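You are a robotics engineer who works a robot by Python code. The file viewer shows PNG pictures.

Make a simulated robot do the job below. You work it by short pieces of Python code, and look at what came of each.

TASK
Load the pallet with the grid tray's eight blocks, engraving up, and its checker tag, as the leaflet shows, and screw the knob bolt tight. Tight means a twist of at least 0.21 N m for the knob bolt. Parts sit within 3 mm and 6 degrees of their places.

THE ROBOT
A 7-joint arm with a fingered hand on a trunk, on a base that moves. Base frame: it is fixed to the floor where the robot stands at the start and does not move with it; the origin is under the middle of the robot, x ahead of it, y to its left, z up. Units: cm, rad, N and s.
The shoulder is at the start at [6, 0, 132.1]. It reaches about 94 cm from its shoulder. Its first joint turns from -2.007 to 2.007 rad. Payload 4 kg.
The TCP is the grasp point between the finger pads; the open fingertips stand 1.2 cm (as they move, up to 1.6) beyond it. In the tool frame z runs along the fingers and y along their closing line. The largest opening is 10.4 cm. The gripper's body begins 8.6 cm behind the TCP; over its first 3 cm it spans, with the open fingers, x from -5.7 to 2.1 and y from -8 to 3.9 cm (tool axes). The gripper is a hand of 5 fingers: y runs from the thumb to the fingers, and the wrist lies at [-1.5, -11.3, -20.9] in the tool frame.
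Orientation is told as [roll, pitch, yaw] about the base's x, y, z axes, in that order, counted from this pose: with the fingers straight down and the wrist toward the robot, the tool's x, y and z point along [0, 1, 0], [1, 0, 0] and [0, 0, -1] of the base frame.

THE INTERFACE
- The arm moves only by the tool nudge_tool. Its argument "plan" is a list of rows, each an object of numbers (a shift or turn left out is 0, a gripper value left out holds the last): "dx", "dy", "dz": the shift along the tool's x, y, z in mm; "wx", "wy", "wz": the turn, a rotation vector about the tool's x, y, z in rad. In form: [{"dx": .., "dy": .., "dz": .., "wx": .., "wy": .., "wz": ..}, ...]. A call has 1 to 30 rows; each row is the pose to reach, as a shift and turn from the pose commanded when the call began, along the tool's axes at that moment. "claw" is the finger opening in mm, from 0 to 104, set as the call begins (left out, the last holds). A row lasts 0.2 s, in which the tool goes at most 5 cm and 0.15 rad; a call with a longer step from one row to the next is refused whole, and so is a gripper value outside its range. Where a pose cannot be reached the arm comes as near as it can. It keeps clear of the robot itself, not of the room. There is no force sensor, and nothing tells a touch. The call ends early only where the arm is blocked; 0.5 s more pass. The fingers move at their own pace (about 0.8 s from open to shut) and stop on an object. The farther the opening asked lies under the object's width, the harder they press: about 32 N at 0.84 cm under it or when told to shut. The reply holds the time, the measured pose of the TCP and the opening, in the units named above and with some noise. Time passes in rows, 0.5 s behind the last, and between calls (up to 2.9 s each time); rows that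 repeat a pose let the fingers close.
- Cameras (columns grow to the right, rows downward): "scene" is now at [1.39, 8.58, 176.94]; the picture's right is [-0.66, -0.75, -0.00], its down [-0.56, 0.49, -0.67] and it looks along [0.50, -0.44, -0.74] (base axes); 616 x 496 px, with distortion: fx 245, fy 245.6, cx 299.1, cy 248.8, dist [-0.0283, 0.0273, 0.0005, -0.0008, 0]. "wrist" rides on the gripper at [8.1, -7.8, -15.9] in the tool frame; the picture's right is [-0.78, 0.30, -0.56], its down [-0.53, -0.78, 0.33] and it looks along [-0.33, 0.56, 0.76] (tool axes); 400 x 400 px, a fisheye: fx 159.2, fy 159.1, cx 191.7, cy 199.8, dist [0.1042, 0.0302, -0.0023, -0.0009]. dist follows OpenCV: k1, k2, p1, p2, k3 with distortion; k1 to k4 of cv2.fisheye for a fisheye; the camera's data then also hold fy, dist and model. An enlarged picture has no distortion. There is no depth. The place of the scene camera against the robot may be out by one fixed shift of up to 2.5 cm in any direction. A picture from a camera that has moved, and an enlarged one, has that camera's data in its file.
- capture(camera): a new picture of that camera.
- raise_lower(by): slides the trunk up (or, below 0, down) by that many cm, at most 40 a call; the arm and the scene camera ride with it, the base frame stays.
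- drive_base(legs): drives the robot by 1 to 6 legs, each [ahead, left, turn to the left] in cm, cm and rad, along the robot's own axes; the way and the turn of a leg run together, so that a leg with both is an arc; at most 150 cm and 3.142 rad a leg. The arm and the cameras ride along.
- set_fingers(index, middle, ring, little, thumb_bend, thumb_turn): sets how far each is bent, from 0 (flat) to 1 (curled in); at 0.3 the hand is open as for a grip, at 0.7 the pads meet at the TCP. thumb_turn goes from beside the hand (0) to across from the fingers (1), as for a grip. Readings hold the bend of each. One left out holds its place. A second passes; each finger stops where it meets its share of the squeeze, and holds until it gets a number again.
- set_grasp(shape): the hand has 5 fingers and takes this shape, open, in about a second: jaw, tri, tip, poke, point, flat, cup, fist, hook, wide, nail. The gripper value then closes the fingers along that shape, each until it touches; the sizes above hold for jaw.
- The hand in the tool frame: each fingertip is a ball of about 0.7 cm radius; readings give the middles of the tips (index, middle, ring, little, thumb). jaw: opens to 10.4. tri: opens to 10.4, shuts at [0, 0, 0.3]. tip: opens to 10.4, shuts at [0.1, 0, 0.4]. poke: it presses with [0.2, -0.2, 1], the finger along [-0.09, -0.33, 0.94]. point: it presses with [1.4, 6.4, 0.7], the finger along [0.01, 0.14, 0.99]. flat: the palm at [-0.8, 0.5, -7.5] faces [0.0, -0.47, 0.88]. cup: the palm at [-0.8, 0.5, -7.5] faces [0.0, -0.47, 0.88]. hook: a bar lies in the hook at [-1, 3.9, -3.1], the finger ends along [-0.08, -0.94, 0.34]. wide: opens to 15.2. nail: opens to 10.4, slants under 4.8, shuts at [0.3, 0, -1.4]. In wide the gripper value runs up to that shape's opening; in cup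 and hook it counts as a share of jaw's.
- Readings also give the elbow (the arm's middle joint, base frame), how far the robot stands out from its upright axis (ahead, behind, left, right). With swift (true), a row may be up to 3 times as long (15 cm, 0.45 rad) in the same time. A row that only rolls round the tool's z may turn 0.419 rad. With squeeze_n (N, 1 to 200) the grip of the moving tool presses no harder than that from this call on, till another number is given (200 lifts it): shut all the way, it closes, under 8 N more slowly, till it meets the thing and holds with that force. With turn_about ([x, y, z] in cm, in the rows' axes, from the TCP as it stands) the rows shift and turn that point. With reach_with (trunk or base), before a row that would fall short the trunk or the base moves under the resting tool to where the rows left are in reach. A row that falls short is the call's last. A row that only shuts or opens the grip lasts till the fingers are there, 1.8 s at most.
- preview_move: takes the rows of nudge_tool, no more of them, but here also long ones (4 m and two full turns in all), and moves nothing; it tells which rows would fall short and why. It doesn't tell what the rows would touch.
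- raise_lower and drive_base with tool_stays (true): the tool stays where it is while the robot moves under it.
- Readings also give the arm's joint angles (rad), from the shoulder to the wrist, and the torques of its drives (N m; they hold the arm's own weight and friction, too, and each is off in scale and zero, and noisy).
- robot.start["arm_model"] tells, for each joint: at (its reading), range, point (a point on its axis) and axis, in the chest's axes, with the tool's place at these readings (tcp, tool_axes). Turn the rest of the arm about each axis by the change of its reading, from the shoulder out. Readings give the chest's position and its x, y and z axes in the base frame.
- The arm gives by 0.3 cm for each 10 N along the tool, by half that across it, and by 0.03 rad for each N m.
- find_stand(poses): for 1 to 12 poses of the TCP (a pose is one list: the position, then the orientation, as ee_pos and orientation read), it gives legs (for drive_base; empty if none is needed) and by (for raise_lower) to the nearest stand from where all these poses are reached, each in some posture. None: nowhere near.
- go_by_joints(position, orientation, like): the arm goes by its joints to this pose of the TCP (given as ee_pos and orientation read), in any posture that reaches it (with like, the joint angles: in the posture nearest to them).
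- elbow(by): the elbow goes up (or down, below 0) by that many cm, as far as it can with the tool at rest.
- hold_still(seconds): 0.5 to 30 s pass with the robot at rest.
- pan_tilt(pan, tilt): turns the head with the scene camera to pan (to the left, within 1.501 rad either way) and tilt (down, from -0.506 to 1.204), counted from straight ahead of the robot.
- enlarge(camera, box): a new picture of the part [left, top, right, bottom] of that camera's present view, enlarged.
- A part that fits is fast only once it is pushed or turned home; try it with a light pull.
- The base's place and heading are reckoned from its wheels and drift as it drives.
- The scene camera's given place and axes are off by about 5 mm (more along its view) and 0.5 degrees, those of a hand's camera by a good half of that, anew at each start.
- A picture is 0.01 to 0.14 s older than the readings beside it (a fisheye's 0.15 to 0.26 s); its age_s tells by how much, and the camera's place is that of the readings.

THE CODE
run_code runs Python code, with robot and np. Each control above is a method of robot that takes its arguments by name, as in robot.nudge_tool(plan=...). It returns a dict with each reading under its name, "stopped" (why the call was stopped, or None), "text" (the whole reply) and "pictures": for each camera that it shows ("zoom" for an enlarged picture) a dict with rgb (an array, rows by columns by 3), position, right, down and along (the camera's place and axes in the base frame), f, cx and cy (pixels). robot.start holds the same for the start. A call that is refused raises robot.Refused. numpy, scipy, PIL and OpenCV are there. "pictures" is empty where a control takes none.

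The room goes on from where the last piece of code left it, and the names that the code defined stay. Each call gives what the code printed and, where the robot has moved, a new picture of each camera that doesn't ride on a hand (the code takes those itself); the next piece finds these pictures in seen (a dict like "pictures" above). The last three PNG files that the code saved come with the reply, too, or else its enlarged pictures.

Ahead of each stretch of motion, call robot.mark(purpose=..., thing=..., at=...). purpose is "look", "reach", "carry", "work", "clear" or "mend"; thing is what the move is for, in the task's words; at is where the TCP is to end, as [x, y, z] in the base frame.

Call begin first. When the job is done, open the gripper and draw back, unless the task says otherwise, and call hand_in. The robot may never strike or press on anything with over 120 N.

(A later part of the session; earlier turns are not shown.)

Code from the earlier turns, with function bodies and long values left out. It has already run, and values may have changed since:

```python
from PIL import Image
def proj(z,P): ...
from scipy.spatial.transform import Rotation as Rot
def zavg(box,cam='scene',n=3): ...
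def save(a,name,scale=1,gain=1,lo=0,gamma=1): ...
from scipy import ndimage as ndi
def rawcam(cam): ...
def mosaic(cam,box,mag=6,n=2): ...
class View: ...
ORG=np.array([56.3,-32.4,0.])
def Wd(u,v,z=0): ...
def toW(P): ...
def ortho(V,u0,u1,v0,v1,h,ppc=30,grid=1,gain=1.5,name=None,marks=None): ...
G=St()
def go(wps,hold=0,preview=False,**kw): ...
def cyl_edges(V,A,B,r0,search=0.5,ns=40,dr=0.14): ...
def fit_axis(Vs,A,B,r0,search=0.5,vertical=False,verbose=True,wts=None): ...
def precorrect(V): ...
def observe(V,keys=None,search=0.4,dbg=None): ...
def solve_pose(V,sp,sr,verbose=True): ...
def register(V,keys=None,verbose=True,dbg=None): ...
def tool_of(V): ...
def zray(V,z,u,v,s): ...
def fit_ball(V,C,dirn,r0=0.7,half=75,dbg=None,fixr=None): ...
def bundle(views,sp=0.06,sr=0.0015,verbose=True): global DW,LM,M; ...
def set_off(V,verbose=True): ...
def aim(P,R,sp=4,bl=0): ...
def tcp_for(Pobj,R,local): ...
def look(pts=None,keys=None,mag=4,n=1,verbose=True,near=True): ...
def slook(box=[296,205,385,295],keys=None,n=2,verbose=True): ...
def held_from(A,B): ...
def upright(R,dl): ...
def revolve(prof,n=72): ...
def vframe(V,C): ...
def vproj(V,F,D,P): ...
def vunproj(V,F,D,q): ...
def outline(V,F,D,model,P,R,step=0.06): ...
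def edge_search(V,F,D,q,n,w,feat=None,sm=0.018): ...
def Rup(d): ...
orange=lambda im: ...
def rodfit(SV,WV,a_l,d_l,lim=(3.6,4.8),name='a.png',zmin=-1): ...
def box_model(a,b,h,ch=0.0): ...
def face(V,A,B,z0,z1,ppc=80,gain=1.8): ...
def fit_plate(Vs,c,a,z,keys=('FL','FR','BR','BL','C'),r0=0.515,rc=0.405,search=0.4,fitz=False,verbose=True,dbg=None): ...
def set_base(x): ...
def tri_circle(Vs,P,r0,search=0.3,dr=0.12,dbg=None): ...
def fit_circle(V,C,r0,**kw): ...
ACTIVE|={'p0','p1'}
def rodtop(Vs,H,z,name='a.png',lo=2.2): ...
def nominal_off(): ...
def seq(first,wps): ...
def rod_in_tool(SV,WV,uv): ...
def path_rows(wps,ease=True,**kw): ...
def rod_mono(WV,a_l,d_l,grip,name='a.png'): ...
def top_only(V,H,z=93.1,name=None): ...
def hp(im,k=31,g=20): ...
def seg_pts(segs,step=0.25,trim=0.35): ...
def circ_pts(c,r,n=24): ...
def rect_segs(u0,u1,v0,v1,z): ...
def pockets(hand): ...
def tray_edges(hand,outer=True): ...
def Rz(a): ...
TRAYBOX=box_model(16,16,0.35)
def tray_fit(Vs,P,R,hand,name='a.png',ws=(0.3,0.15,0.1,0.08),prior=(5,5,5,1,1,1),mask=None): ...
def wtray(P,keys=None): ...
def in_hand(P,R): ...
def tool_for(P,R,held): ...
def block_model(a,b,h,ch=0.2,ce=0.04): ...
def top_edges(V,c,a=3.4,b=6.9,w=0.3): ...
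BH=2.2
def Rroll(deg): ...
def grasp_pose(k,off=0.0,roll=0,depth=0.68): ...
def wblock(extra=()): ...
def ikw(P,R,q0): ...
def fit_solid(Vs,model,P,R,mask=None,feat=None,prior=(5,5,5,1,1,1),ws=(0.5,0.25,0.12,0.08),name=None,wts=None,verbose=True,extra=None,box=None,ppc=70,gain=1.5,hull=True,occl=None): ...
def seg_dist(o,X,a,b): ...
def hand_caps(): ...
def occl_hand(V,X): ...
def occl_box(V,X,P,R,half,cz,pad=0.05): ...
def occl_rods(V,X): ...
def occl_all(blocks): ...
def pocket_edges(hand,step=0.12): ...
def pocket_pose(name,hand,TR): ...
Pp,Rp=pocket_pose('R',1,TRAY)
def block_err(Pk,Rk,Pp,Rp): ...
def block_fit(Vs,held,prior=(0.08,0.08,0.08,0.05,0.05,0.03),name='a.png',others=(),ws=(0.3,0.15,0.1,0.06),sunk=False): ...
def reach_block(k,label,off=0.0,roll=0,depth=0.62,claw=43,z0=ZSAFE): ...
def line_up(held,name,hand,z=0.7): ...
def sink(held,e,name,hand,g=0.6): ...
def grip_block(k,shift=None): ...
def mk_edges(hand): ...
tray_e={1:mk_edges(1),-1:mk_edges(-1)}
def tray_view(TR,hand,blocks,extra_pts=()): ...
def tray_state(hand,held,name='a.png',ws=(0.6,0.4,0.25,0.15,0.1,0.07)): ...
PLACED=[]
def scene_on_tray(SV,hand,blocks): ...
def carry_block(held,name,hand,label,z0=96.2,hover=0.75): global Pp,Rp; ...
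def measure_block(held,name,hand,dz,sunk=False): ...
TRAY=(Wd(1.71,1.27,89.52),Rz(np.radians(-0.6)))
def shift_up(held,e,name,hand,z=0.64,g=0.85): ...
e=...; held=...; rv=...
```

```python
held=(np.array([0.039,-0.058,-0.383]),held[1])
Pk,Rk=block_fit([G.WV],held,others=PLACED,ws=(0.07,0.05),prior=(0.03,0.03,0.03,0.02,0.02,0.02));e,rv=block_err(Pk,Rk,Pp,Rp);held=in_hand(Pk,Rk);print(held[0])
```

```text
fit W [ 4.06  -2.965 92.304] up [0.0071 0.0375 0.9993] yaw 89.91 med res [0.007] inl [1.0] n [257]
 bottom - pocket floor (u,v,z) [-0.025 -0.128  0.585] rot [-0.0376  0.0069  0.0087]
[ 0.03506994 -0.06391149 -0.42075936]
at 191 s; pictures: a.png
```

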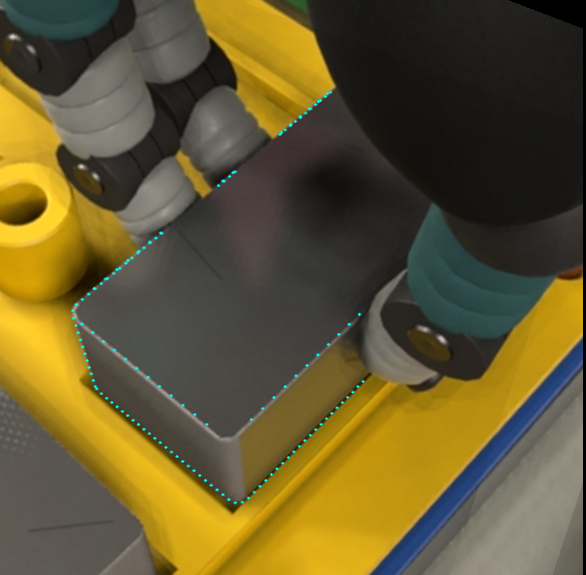

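```python
def measure_block(held,name,hand,dz,sunk=False,ws=(0.12,0.08,0.06)):
    bl=PLACED+[(Pp+[0,0,dz],Rp)]
    WV=tray_view(TRAY,hand,bl);G.WV=WV
    Pk,Rk=block_fit([WV],held,others=PLACED,sunk=sunk,ws=(0.25,0.12,0.08,0.06) if sunk else ws,prior=(0.05,0.05,0.05,0.04,0.04,0.03));e,rv=block_err(Pk,Rk,Pp,Rp);h=in_hand(Pk,Rk);print(' held',h[0].round(3))
    return h,e,rv
dP=TRAY[1]@np.array([0.01,0.06,0])
r=go([(G.P+dP,G.R,0.15,0),(G.P+dP+[0,0,-0.54],G.R,0.3)])
held,e,rv=measure_block(held,'R',-1,0,sunk=True)
```

```text
t 191.9 W [ 4.06 -2.96 91.45] read-cmd(W) [-0.1   0.09  0.27] rot [ 0.003 -0.005 -0.004] w 2.72 stopped None
  tips [[0.89, 1.99, 0.39], [-0.87, 2.02, 0.34], [-0.01, -2.32, 0.24]] q [0.597, 1.183, 0.309, 1.155, 0.342, 1.126, -2.192] chest z 122.07
fit W [ 1.713  1.115 89.543] up [ 0.0008 -0.006   1.    ] yaw -0.73 med res [0.008] inl [0.96] n [644]
tool W [ 4.084 -2.723 91.59 ] off W [-0.073  0.332  0.41 ] rot off [-0.0021 -0.0006 -0.0027]
fit W [ 4.111 -2.806 92.025] up [0.0595 0.023  0.998 ] yaw 89.36 med res [0.003] inl [1.0] n [147]
 bottom - pocket floor (u,v,z) [-0.092  0.063  0.309] rot [-0.0237  0.0593 -0.0014]
 held [-0.032 -0.081 -0.435]
at 192 s; pictures: scene, b.png, a.png
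```

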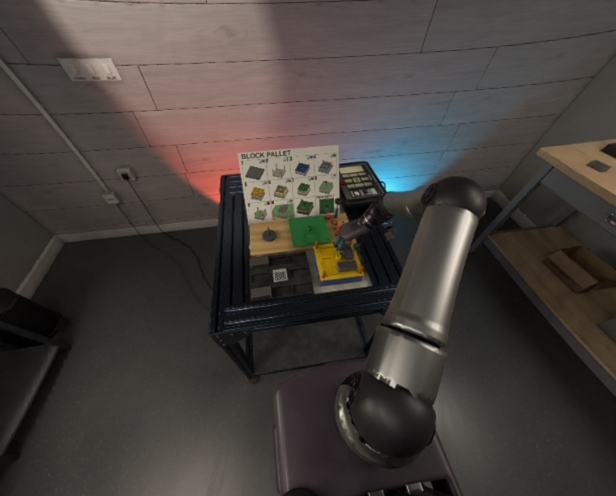

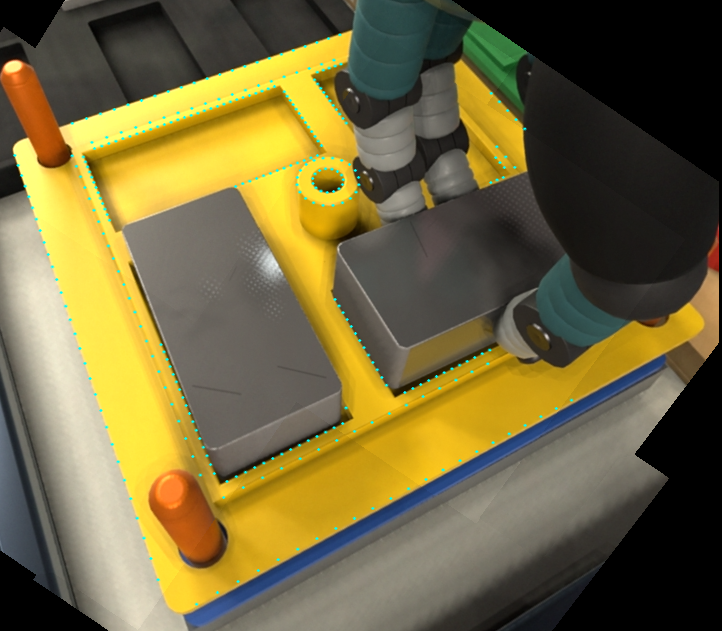

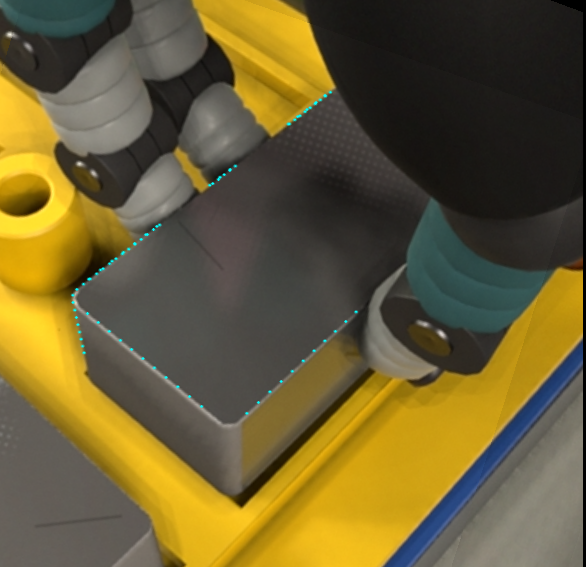

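```python
robot.mark(purpose='mend',thing='sixth block',at=(G.Pt+[0,0,-0.25]).round(1).tolist())
G.off[2]=0.27;G.off=G.off+Wd(0,-0.04,0)-ORG
Ph,R=tool_for(Pp+TRAY[1]@np.array([0.09,-0.02,0.05]),Rp,held)
mid=G.P+TRAY[1]@np.array([0.2,-0.06,0.14])
r=go([(G.P+[0,0,0.12],G.R,0.15),(mid,G.R,0.2),aim(Ph,R,0.7)])
held,e,rv=measure_block(held,'R',-1,0,sunk=True)
z=zavg([322,232,372,273],n=3);save(z['rgb'],'c.png',1.4,gain=1.4)
```

```text
t 193.7 W [ 4.17 -2.82 91.33] read-cmd(W) [-0.06  0.32  0.26] rot [ 0.001  0.003 -0.004] w 2.67 stopped None
  tips [[0.83, 2.04, 0.42], [-0.92, 2.14, 0.43], [-0.01, -2.32, 0.24]] q [0.632, 1.176, 0.337, 1.196, 0.358, 1.077, -2.255] chest z 122.06
fit W [ 1.617  1.014 89.624] up [-0.0004 -0.004   1.    ] yaw -0.39 med res [0.006] inl [0.95] n [662]
tool W [ 4.113 -2.781 91.356] off W [-0.12   0.359  0.29 ] rot off [-0.0052  0.0039 -0.0083]
fit W [ 4.097 -2.869 91.78 ] up [-0.0098  0.011   0.9999] yaw 88.51 med res [0.003] inl [1.0] n [160]
 bottom - pocket floor (u,v,z) [0.046 0.027 0.061] rot [-0.0109 -0.01   -0.0155]
 held [-0.013 -0.079 -0.426]
at 194 s; pictures: scene, b.png, a.png, c.png
```

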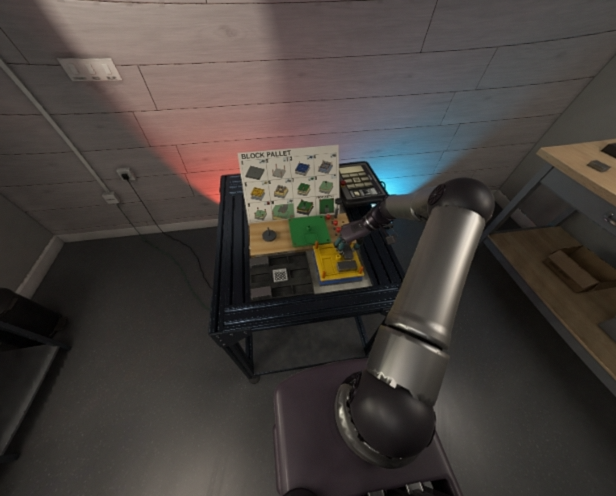

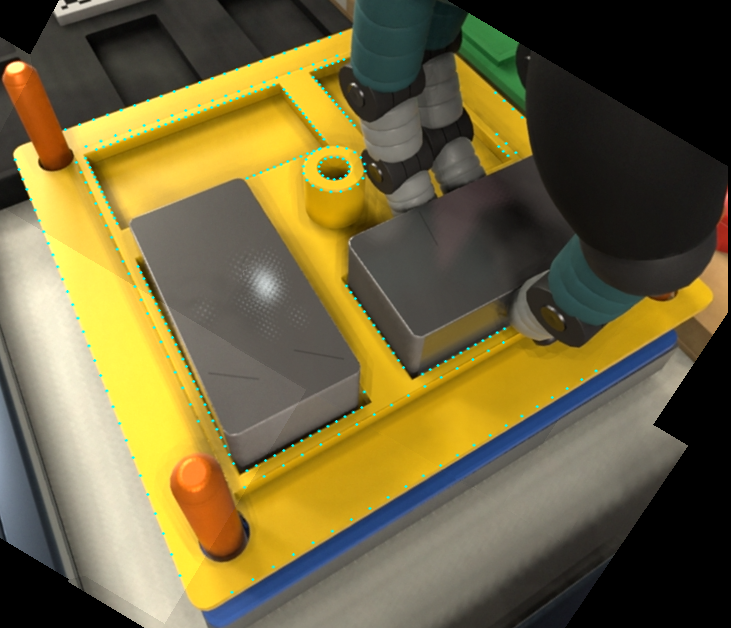

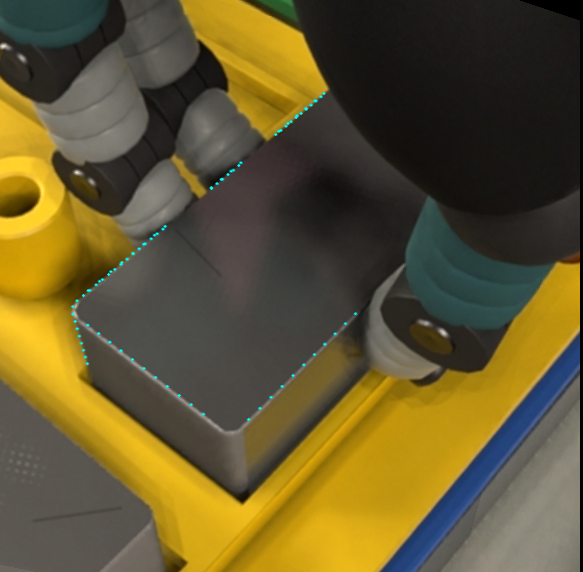

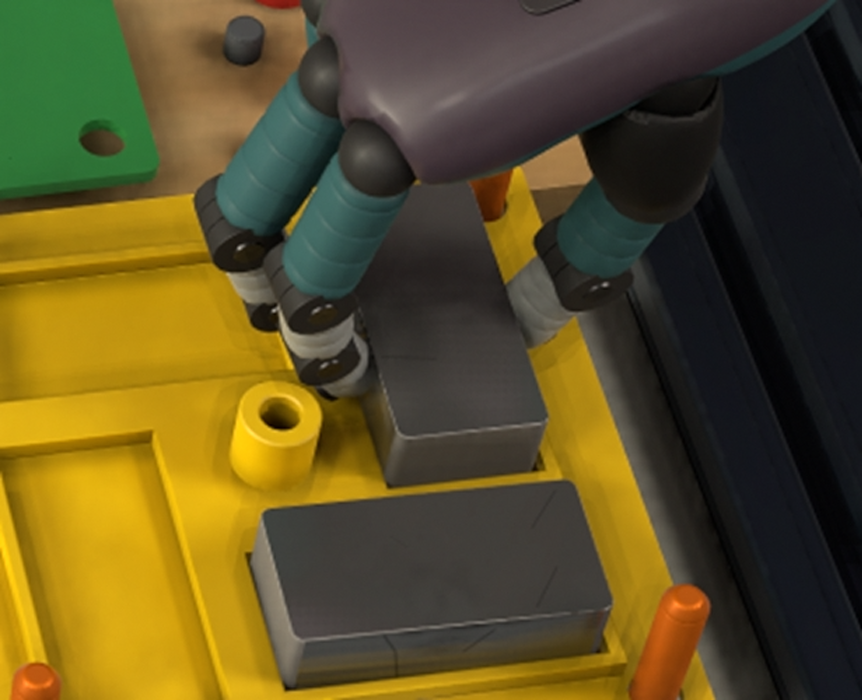

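```python
PLACED.append((Pp,Rp))
h,want=reach_block('bl','seventh block',depth=0.62)
```

```text
t 199.5 W [ 7.16 30.9  87.25] read-cmd(W) [-0.09  0.31  0.25] rot [ 0.     0.003 -0.002] w 4.26 stopped None
  tips [[0.89, 2.85, 0.4], [-0.85, 2.76, 0.39], [0.05, -3.01, 0.31]] q [-0.037, 1.168, 0.543, 1.576, 1.127, -0.613, -1.166] chest z 122.16
wrist reg [-0.0053  0.0818 -0.0731  0.0014 -0.0001 -0.0002] {'tag': 0.003}
tool W [ 7.089 30.955 87.111] off W [-0.156  0.364  0.113] rot off [ 0.0016  0.0018 -0.0012]
fit W [ 7.037 30.768 87.528] up [-0. -0.  1.] yaw 0.03 med res [0.003] inl [0.98] n [96]
block top in tool [-0.188 -0.051 -0.417] wanted [ 0.   -0.03 -0.27]
at 200 s; pictures: scene, a.png
```

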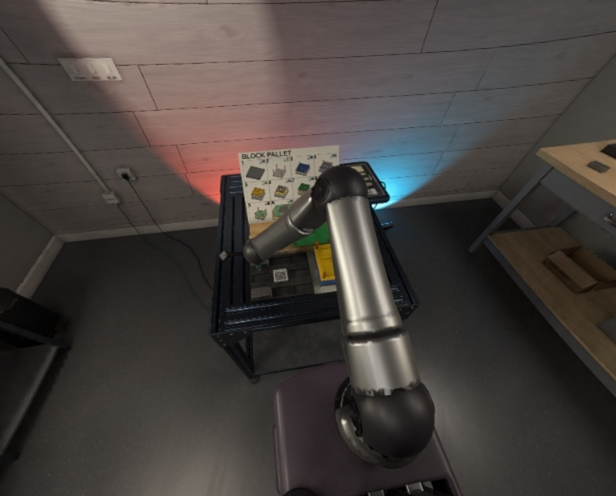

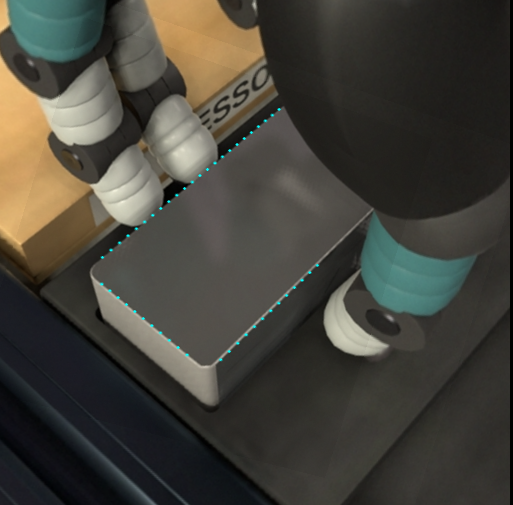

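```python
def blk_pose(lat,lon,z,th):
    R=Rp@Rot.from_rotvec([th,0,0]).as_matrix();return Pp-[0,0,BH]+Rp@np.array([lat,lon,z])+R[:,2]*BH,R
def blk_state(held):
    Pk,Rk=G.Pt+G.Rt@held[0],G.Rt@held[1]
    e=Rp.T@(Pk-Rk[:,2]*BH-(Pp-[0,0,BH]));rv=Rot.from_matrix(Rp.T@Rk).as_rotvec();print(' across, along, up',e.round(3),'pitch, roll, yaw',rv.round(4));return e,rv
def carry_tilt(held,name,hand,label,z0=96.2):
    global Pp,Rp
    Pp,Rp=pocket_pose(name,hand,TRAY)
    G.off=Wd(-0.14,0.25,0.24)-ORG;G.roff=Rot.from_rotvec([0.001,0.001,-0.001]).as_matrix()
    Ph,R=tool_for(*blk_pose(0,0.1,0.95,0.06),held)
    robot.mark(purpose='carry',thing=label,at=(Ph-[0,0,0.9]).round(1).tolist())
    up=G.P.copy();up[2]=z0;hi=Ph.copy();hi[2]=z0+0.45
    r=go([(G.P+[0,0,0.8],G.R,0.7,0),(up,G.R,3.0,1.6),aim(hi,R,4.4,1.6),aim(Ph+[0,0,0.45],R,1.6),aim(Ph,R,0.35)])
    h,_,_=measure_block(held,name,hand,0.95,ws=(0.25,0.12,0.08,0.06));return (h,)+blk_state(h)
def tilt_in(held,e,rv,name,hand,g=0.5):
    lat=e[0]*(1-g);Ry=Rot.from_rotvec([0,rv[1],rv[2]*0.5]).as_matrix();W=[]
    for lon,z,th,sp in((e[1],0.75,rv[0],0.25),(e[1],0.38,rv[0],0.3),(-0.11,0.36,rv[0],0.2),(-0.07,0.05,0,0.6)):
        P,R=blk_pose(lat,lon,z,th);b=P-R[:,2]*BH;R=R@Ry;W.append(aim(*tool_for(b+R[:,2]*BH,R,held),sp))
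    go(W);h,_,_=measure_block(held,name,hand,0,sunk=True);return (h,)+blk_state(h)
held=grip_block('bl')
held,e,rv=carry_tilt(held,'B',-1,'seventh block')
```

```text
t 200.8 W [ 7.16 30.84 87.23] read-cmd(W) [-0.08  0.25  0.23] rot [-0.     0.002 -0.002] w 2.79 stopped None
  tips [[0.96, 2.08, 0.43], [-0.82, 2.03, 0.34], [-0.01, -2.3, 0.23]] q [-0.035, 1.168, 0.541, 1.576, 1.127, -0.611, -1.166] chest z 122.16
wrist reg [-0.0972  0.048  -0.0259  0.0007  0.0007 -0.0009] {'tag': 0.003}
tool W [ 7.146 30.926 87.157] off W [-0.099  0.335  0.159] rot off [ 0.001   0.0033 -0.0009]
fit W [ 6.976 30.842 87.528] up [ 0.0019 -0.0013  1.    ] yaw 0.08 med res [0.001] inl [0.99] n [77]
held [-0.086 -0.17  -0.371]
t 205.1 W [ 6.14  3.64 92.29] read-cmd(W) [-0.07  0.18  0.23] rot [0.002 0.004 0.004] w 2.7 stopped None
  tips [[0.85, 1.96, 0.44], [-0.82, 2.03, 0.34], [-0.24, -2.28, 0.3]] q [0.679, 1.011, 0.618, 1.785, 0.876, -0.255, -1.372] chest z 122.13
fit W [ 1.734  1.318 89.492] up [-0.0008 -0.0028  1.    ] yaw -0.53 med res [0.012] inl [0.87] n [547]
tool W [ 6.046  3.593 92.328] off W [-0.166  0.139  0.267] rot off [-0.0017  0.0054 -0.0009]
fit W [ 5.946  3.447 92.705] up [ 0.0354 -0.066   0.9972] yaw 0.05 med res [0.01] inl [1.0] n [249]
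 bottom - pocket floor (u,v,z) [-0.031 -0.04   0.991] rot [0.0659 0.0358 0.0102]
 held [-0.127 -0.098 -0.384]
 across, along, up [-0.031 -0.04   0.991] pitch, roll, yaw [0.0659 0.0358 0.0102]
at 205 s; pictures: scene, b.png, a.png
```

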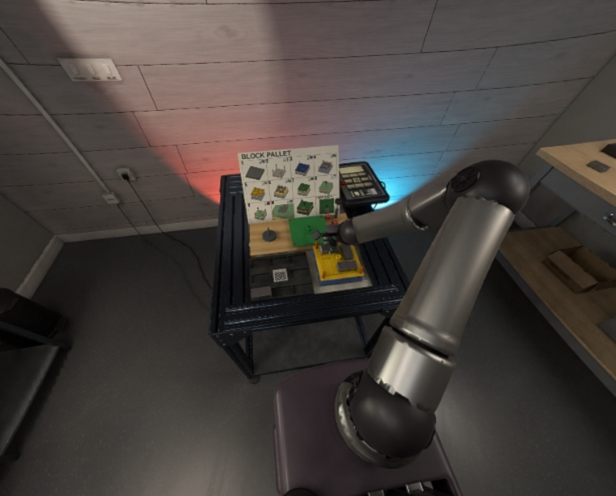

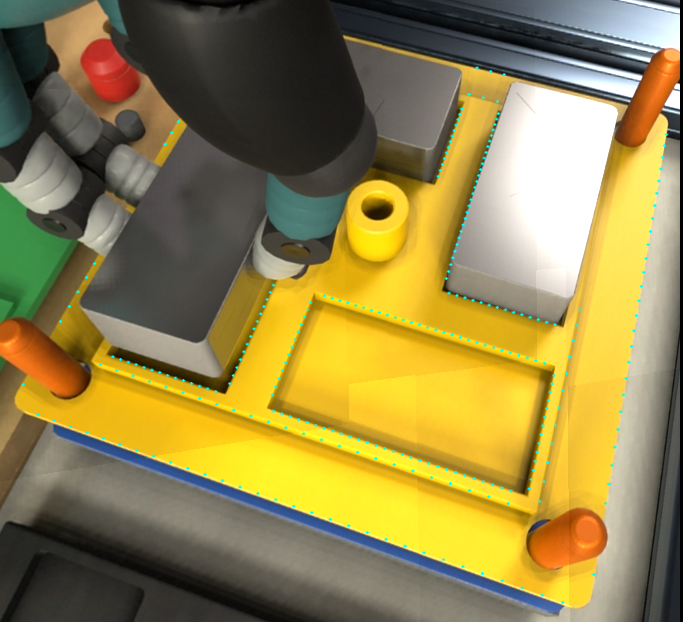

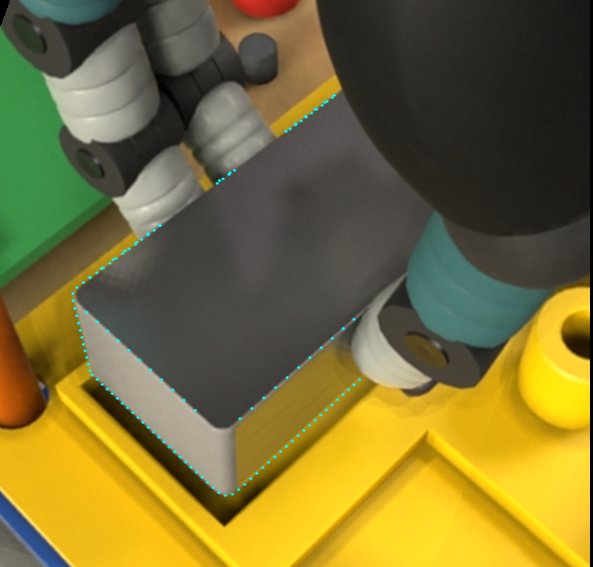

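```python
e2=e.copy();e2[1]=0.07;rv2=rv.copy();rv2[1]*=0.6
held,e,rv=tilt_in(held,e2,rv2,'B',-1)
```

```text
t 207.2 W [ 6.15  3.69 91.46] read-cmd(W) [-0.05  0.15  0.34] rot [ 0.005 -0.001 -0.004] w 2.71 stopped None
  tips [[0.85, 1.96, 0.44], [-0.82, 2.03, 0.34], [-0.21, -2.33, 0.3]] q [0.67, 1.044, 0.642, 1.798, 0.813, -0.365, -1.346] chest z 122.13
fit W [ 1.626  1.251 89.44 ] up [0.0016 0.0011 1.    ] yaw -0.45 med res [0.01] inl [0.93] n [483]
tool W [ 6.093  3.783 91.354] off W [-0.109  0.241  0.236] rot off [ 0.0051  0.0017 -0.0059]
fit W [ 5.987  3.66  91.73 ] up [0.0261 0.0009 0.9997] yaw -1.24 med res [0.004] inl [1.0] n [144]
 bottom - pocket floor (u,v,z) [0.03  0.027 0.011] rot [-0.0013  0.0261 -0.0111]
 held [-0.128 -0.098 -0.377]
 across, along, up [0.03  0.027 0.011] pitch, roll, yaw [-0.0013  0.0261 -0.0111]
at 207 s; pictures: scene, b.png, a.png
```

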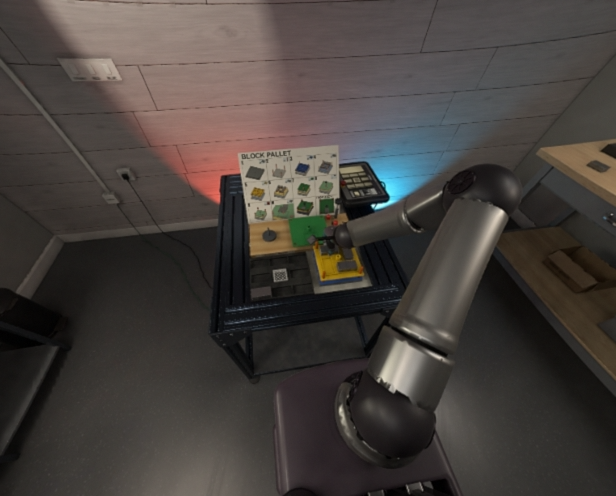

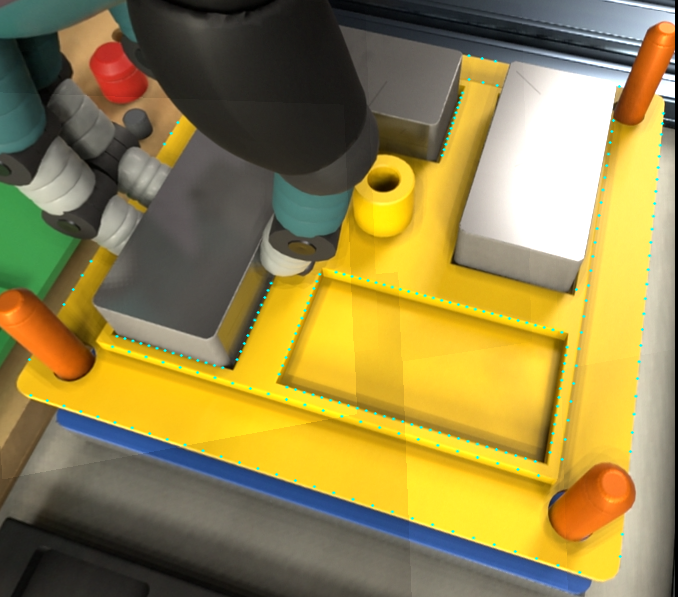

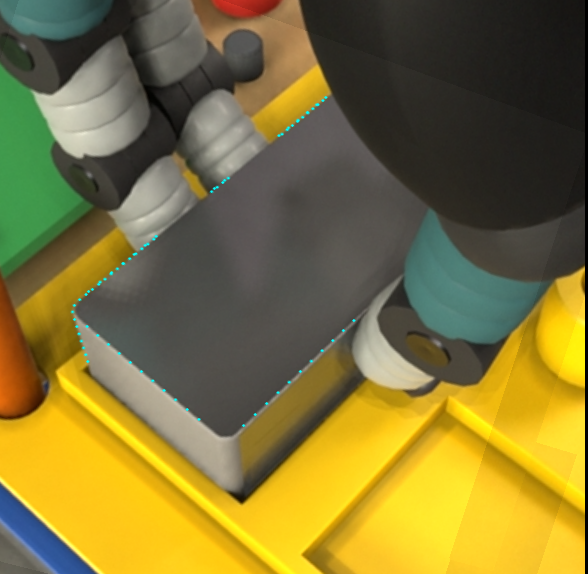

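```python
PLACED.append((Pp,Rp))
h,want=reach_block('fl','eighth block',off=-0.95,depth=0.58)
```

```text
t 211.9 W [-6.34 29.99 87.26] read-cmd(W) [-0.1   0.26  0.21] rot [-0.002  0.002 -0.005] w 4.34 stopped None
  tips [[0.78, 2.85, 0.41], [-0.85, 2.71, 0.44], [0.01, -3.01, 0.36]] q [0.098, 1.182, 0.749, 2.002, 0.848, -0.963, -0.881] chest z 122.06
wrist reg [0. 0. 0. 0. 0. 0.] {}
tool W [-6.293 30.047 87.225] off W [-0.051  0.323  0.171] rot off [-0.0021  0.0046 -0.0023]
fit W [-6.28  30.767 87.544] up [-0.  0.  1.] yaw 0.49 med res [0.004] inl [0.99] n [109]
block top in tool [ 0.718  0.014 -0.323] wanted [ 0.95 -0.03 -0.23]
at 212 s; pictures: scene, a.png
```

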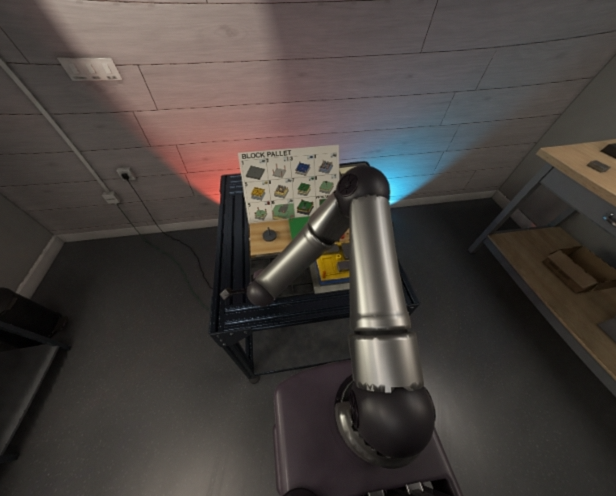

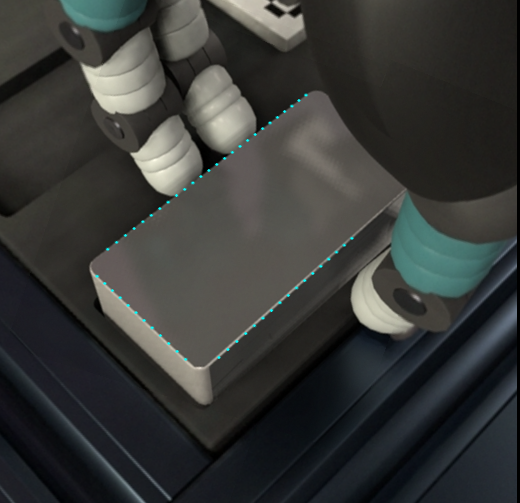

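```python
held=grip_block('fl',Wd(0,-0.12,0)-ORG)
held,e,rv=carry_tilt(held,'L',-1,'eighth block')
```

```text
t 212.9 W [-6.1  29.97 87.29] read-cmd(W) [0.14 0.37 0.24] rot [-0.002  0.002 -0.005] w 3.03 stopped None
  tips [[0.77, 2.16, 0.44], [-0.87, 2.2, 0.46], [0.02, -2.4, 0.32]] q [0.103, 1.178, 0.747, 2.005, 0.846, -0.96, -0.881] chest z 122.06
wrist reg [0. 0. 0. 0. 0. 0.] {}
tool W [-6.334 29.919 87.207] off W [-0.091  0.315  0.153] rot off [-0.0031  0.0025 -0.0036]
fit W [-6.409 30.857 87.543] up [ 0.0016 -0.0013  1.    ] yaw 0.30 med res [0.001] inl [1.0] n [94]
held [ 0.935 -0.074 -0.343]
t 218.4 W [ 0.39  5.37 92.21] read-cmd(W) [-0.05  0.1   0.18] rot [ 0.003 -0.    -0.003] w 2.94 stopped None
  tips [[0.83, 2.13, 0.4], [-0.89, 2.08, 0.33], [-0.01, -2.22, 0.33]] q [0.625, 1.11, 0.503, 1.408, 0.188, 0.949, -1.997] chest z 122.18
fit W [ 1.712  1.197 89.577] up [ 0.0025 -0.001   1.    ] yaw -0.67 med res [0.006] inl [0.95] n [399]
tool W [ 0.438  5.314 92.166] off W [0.    0.043 0.131] rot off [-0.0018 -0.0016 -0.0038]
fit W [-0.497  5.313 92.609] up [ 0.0555 -0.0237  0.9982] yaw 88.81 med res [0.006] inl [0.89] n [301]
 bottom - pocket floor (u,v,z) [ 0.033 -0.095  0.893] rot [ 0.0229  0.0559 -0.0097]
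 held [ 0.955 -0.018 -0.398]
 across, along, up [-0.095 -0.033  0.893] pitch, roll, yaw [ 0.0559 -0.0229 -0.0097]
at 218 s; pictures: scene, b.png, a.png
```

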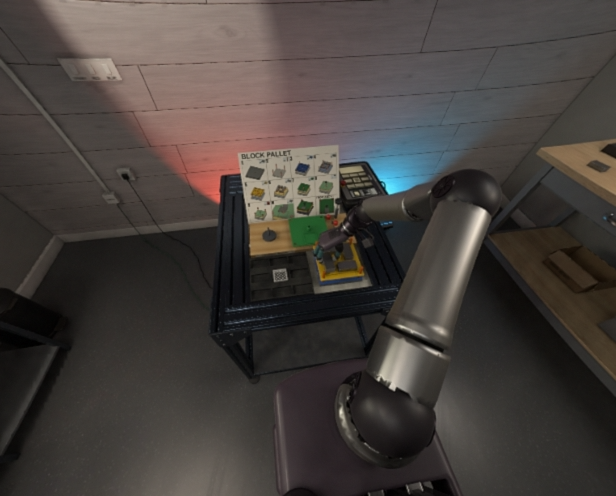

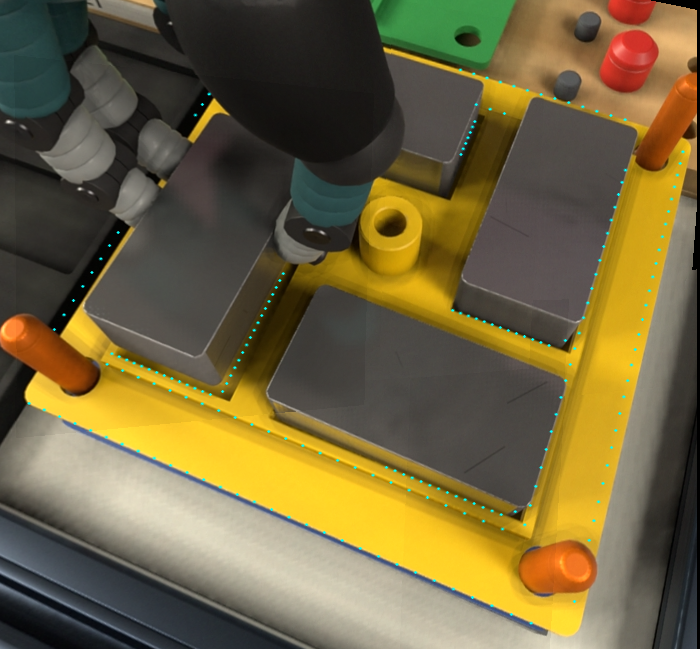

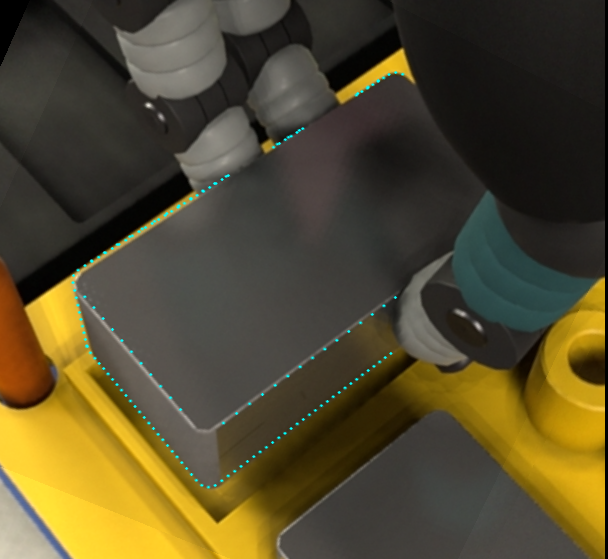

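```python
import inspect
print(ACTIVE, TRAY[0], toW(TRAY[0]), held)
```

```text
{'ghub', 'gBL', 'tag', 'p1', 'gFR', 'gBR', 'gFL', 'p0'} [ 58.26698136 -31.58269691  89.52      ] [ 1.71  1.27 89.52] (array([ 0.95527533, -0.01756907, -0.39753816]), array([[-0.00198582,  0.99996959, -0.00754135],
       [ 0.99975261,  0.00181821, -0.02216765],
       [-0.02215326, -0.0075835 , -0.99972582]]))
at 218 s; pictures: none, as the robot has not moved
```

```python
bl=PLACED+[(Pp+[0,0,0.9],Rp)]
SV46=slook(box=[240,195,385,300])
Ps,Rs=fit_solid([SV46],TRAYBOX,*TRAY,extra=tray_e[-1],hull=False,ws=(0.4,0.3,0.22,0.15,0.1,0.07),occl=occl_all(bl),prior=(1,1,0.002,1e-4,1e-4,0.05),name='c.png',ppc=36,box=0.5)
WV46=wtray(TRAY[0])
Pw,Rw=fit_solid([WV46],TRAYBOX,*TRAY,extra=tray_e[-1],hull=False,ws=(0.5,0.35,0.22,0.15,0.1,0.07),occl=occl_all(bl),prior=(1,1,0.002,1e-4,1e-4,0.05),name='b.png',ppc=40,box=0.5)
Image.fromarray(WV46.raw['rgb']).resize((1000,1000),Image.BICUBIC).save('a.png')
```

```text
scene reg [ 0.0266 -0.0156 -0.0166  0.0002  0.0002 -0.0001] {'gBL': 0.006, 'gBR': 0.012, 'gFL': 0.009, 'ghub': 0.011, 'tag': 0.002}
fit W [ 1.603  1.281 89.52 ] up [-0.  0.  1.] yaw -0.52 med res [0.01] inl [0.95] n [418]
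wrist reg [ 0.0175  0.2577 -0.0287  0.0013  0.0001  0.0016] {'gFR': 0.01, 'p1': 0.006, 'tag': 0.001}
tool W [ 0.388  5.526 92.208] off W [-0.05   0.255  0.173] rot off [ 0.0011  0.0006 -0.0034]
fit W [ 1.659  1.249 89.52 ] up [ 0. -0.  1.] yaw -0.60 med res [0.009] inl [0.91] n [412]
at 218 s; pictures: c.png, b.png, a.png
```

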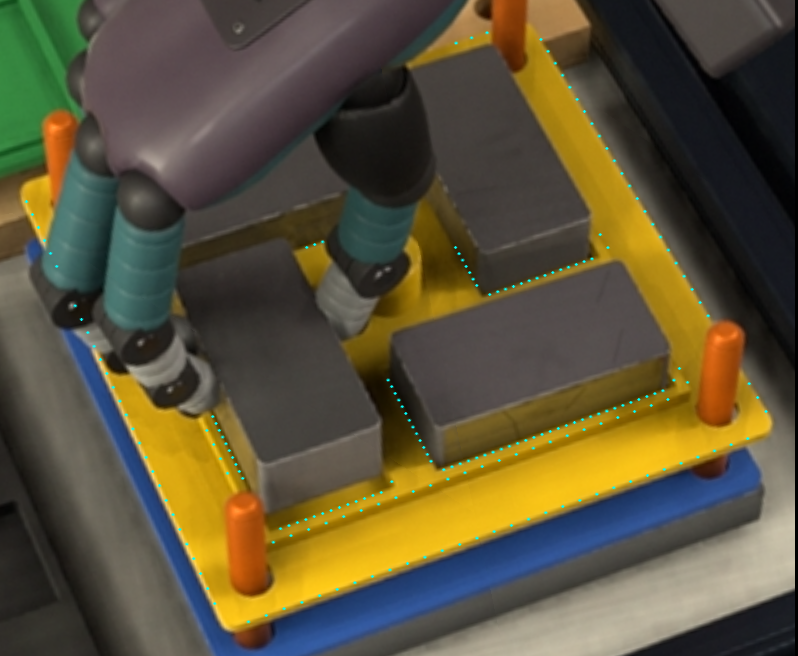

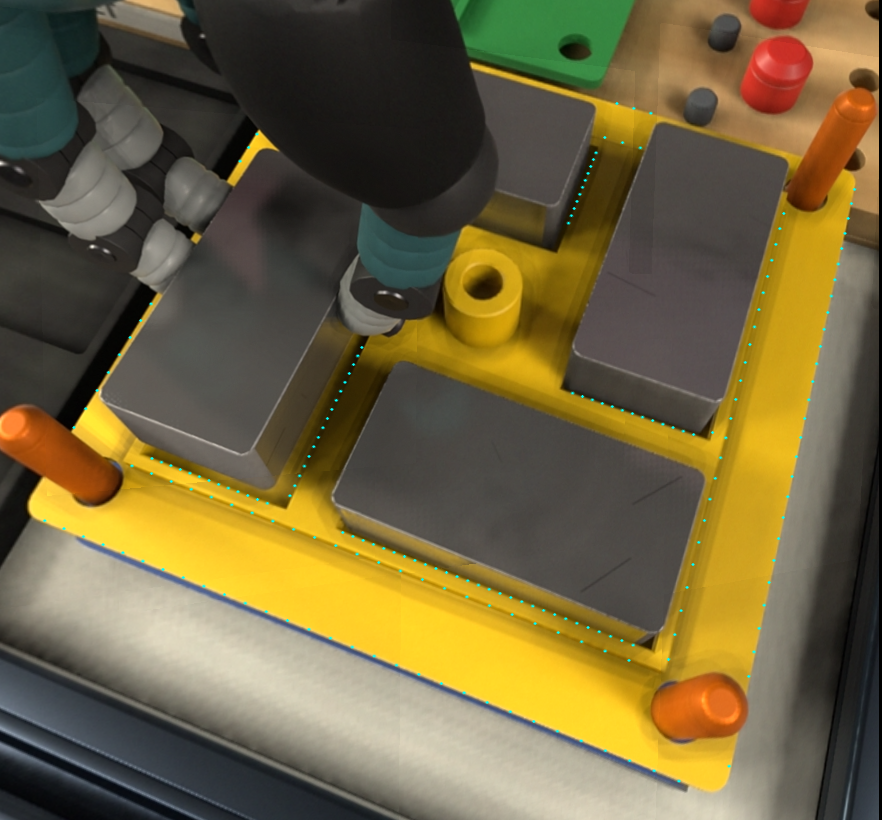

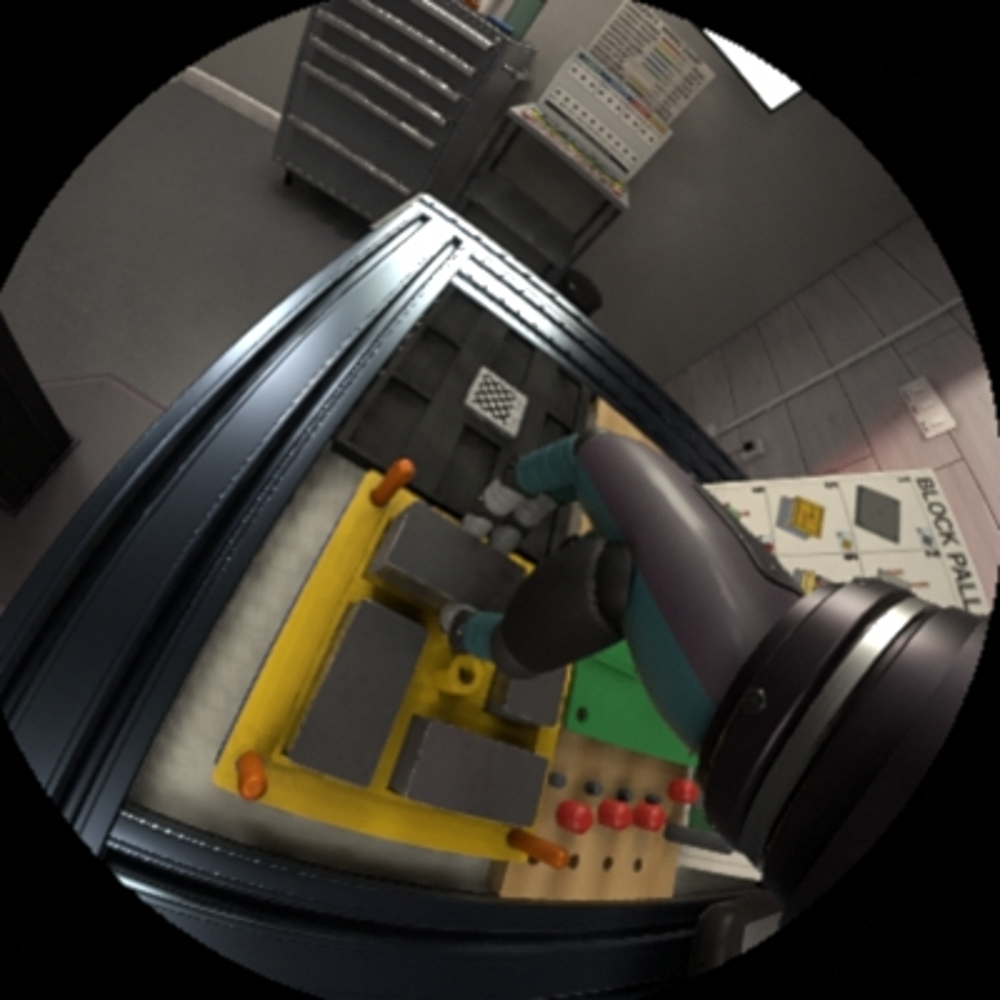

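```python
dR=TRAY[1]@Rw.T;WV46.p=TRAY[0]+dR@(WV46.p-Pw);WV46.R=dR@WV46.R;set_off(WV46)
SV46.p=SV46.p+TRAY[0]-Ps
for Vs_,nm in (([WV46],'a.png'),([SV46],'b.png'),([WV46,SV46],'c.png')):
    Pk,Rk=block_fit(Vs_,(np.array([0.935,-0.074,-0.343]),held[1]),others=PLACED,ws=(0.15,0.1,0.08,0.06),prior=(0.1,0.1,0.1,0.04,0.04,0.03),name=nm)
    h=in_hand(Pk,Rk);print(h[0].round(3));blk_state(h)
```

```text
tool W [ 0.439  5.547 92.208] off W [0.001 0.276 0.173] rot off [ 0.0011  0.0006 -0.0034]
fit W [-0.506  5.528 92.694] up [ 0.0576 -0.0188  0.9982] yaw 88.82 med res [0.006] inl [0.89] n [305]
[ 0.968 -0.034 -0.437]
 across, along, up [ 0.11  -0.018  0.978] pitch, roll, yaw [ 0.0579 -0.0179 -0.0096]
fit W [-0.451  5.525 92.607] up [ 0.042  -0.0116  0.999 ] yaw 89.12 med res [0.008] inl [1.0] n [323]
[ 0.909 -0.037 -0.353]
 across, along, up [ 0.091 -0.107  0.889] pitch, roll, yaw [ 0.0422 -0.0111 -0.0046]
fit W [-0.5    5.54  92.666] up [ 0.0505 -0.0102  0.9987] yaw 88.94 med res [0.005, 0.009] inl [0.89, 1.0] n [301, 328]
[ 0.961 -0.022 -0.409]
 across, along, up [ 0.103 -0.039  0.948] pitch, roll, yaw [ 0.0507 -0.0095 -0.0077]
at 218 s; pictures: a.png, b.png, c.png
```

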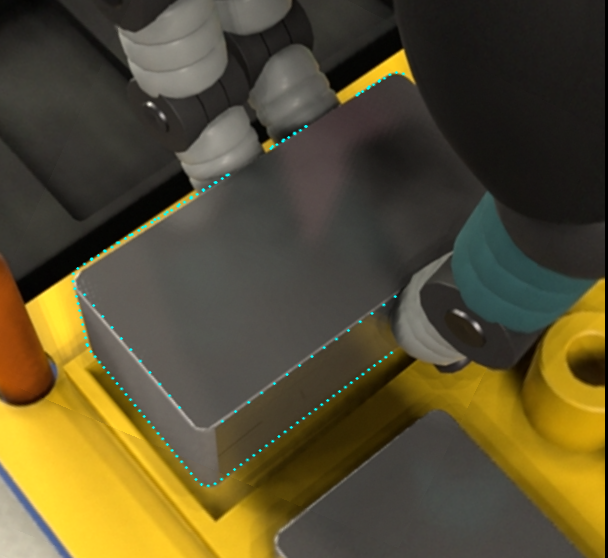

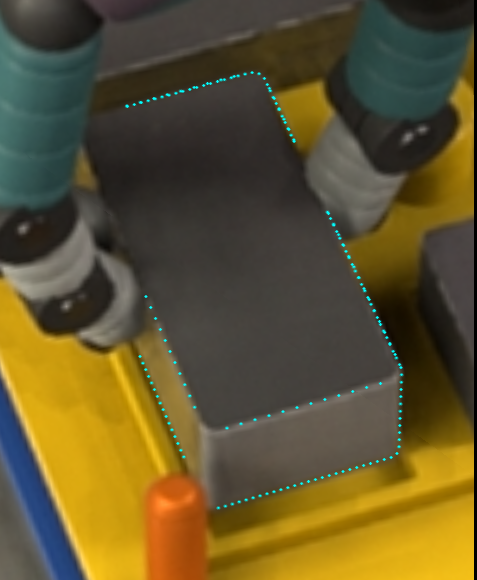

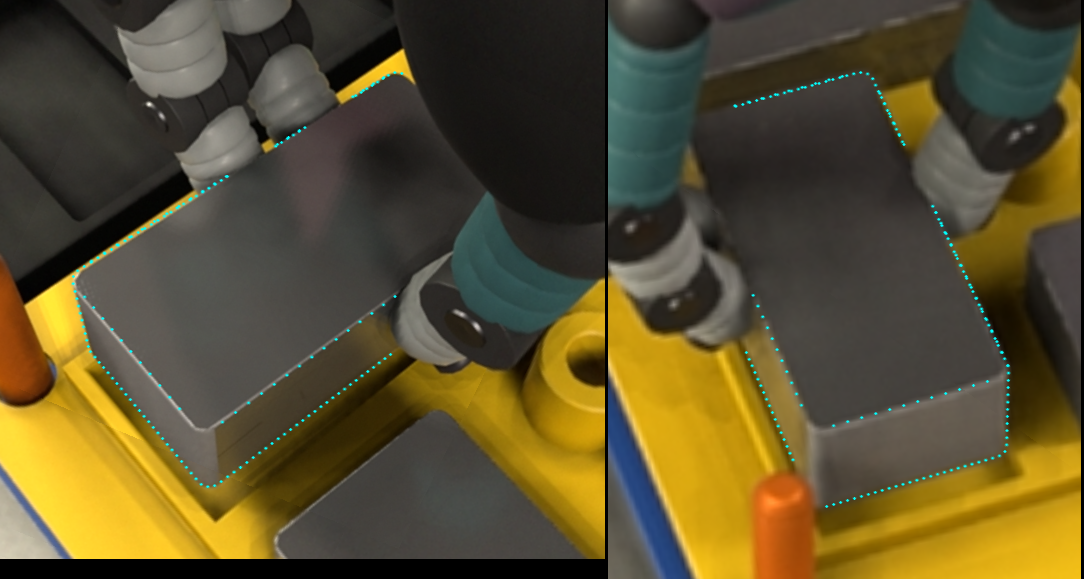

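```python
def tray_view(TR,hand,blocks,extra_pts=()):
    w=rawcam('wrist');pts=[TR[0]+TR[1]@np.array([i*8,j*8,0.]) for i in(-1,0,1) for j in(-1,0,1)]
    q=proj(w,np.array(pts));q=q[np.hypot(q[:,0]-191.7,q[:,1]-199.8)<190]
    T=mosaic('wrist',[q[:,0].min()-5,q[:,1].min()-5,q[:,0].max()+5,q[:,1].max()+5],4.5,1)+[zavg([140,185,220,265],'wrist',2)]
    V=View('wrist',T);V.raw=w;precorrect(V)
    V.p=V.p+G.lastreg;set_off(V,False)
    P1,R1=fit_solid([V],TRAYBOX,*TR,extra=tray_e[hand],hull=False,ws=(0.4,0.3,0.22,0.15,0.1,0.07),prior=(0.3,0.3,0.15,0.003,0.003,0.003),occl=occl_all(blocks),name='b.png',ppc=32,box=0.3)
    dR=TR[1]@R1.T;V.p=TR[0]+dR@(V.p-P1);V.R=dR@V.R;set_off(V)
    return V
G.lastreg=np.array([0.02,0.13,0])
held=h;e,rv=blk_state(held);e2=e.copy();e2[1]=0.07;rv2=rv.copy()
robot.mark(purpose='carry',thing='block 8 into the yellow tray',at=tool_for(Pp,Rp,held)[0].round(1).tolist())
held,e,rv=tilt_in(held,e2,rv2,'a.png',-1,g=0.75)
```

```text
across, along, up [ 0.103 -0.039  0.948] pitch, roll, yaw [ 0.0507 -0.0095 -0.0077]
t 220.3 W [ 0.12  5.36 91.46] read-cmd(W) [-0.26  0.16  0.27] rot [0.003 0.    0.002] w 2.94 stopped None
  tips [[0.81, 2.09, 0.31], [-0.89, 2.08, 0.33], [-0.01, -2.22, 0.33]] q [0.653, 1.114, 0.52, 1.447, 0.187, 0.887, -2.049] chest z 122.18
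fit W [ 1.628  1.193 89.628] up [ 0.001 -0.002  1.   ] yaw -0.84 med res [0.009] inl [0.89] n [410]
tool W [ 0.302  5.489 91.402] off W [-0.076  0.29   0.214] rot off [-0.0003  0.0004  0.0074]
fit W [-0.66   5.46  91.806] up [-0.0074  0.0075  0.9999] yaw 90.16 med res [0.005] inl [0.98] n [175]
 bottom - pocket floor (u,v,z) [ 0.007 -0.017  0.086] rot [-0.0074 -0.0074  0.0132]
 held [ 0.963 -0.031 -0.404]
 across, along, up [-0.017 -0.007  0.086] pitch, roll, yaw [-0.0074  0.0074  0.0132]
at 220 s; pictures: scene, b.png, a.png
```

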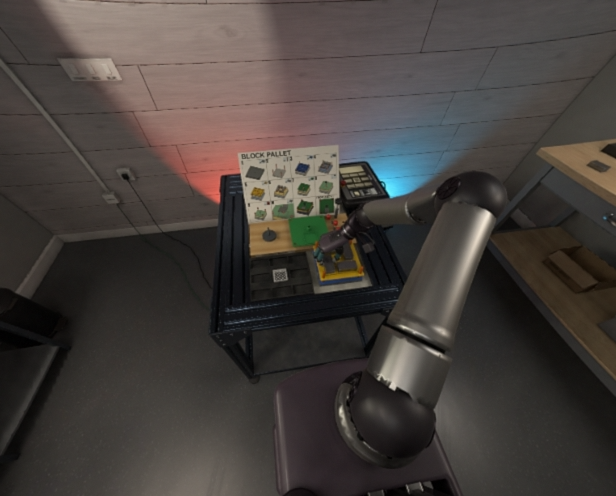

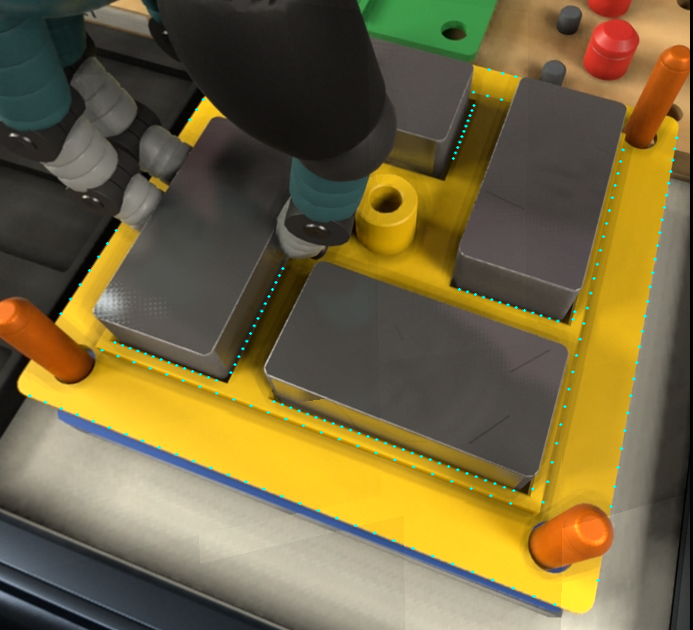

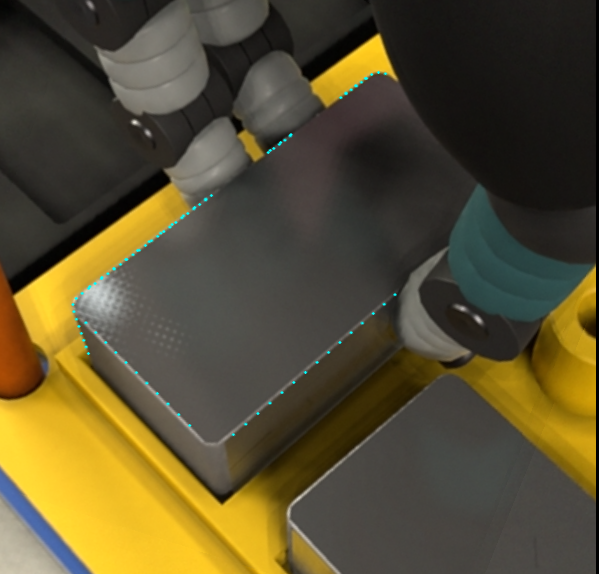

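```python
V=G.WV
im=ortho(V,-5.5,9,-6,8.5,91.72,ppc=70,grid=0,gain=1).astype(float)
g=im.mean(2);hp_=g-ndi.gaussian_filter(g,25);Image.fromarray(np.clip(128+ndi.gaussian_filter(hp_,1.2)*14,0,255).astype(np.uint8)).save('a.png')
z=zavg([238,145,342,228],'scene',4);Image.fromarray(np.clip(z['rgb']*1.2,0,255).astype(np.uint8)).resize((1232,992),Image.BICUBIC).save('b.png')
```

```text
at 220 s; pictures: a.png, b.png
```

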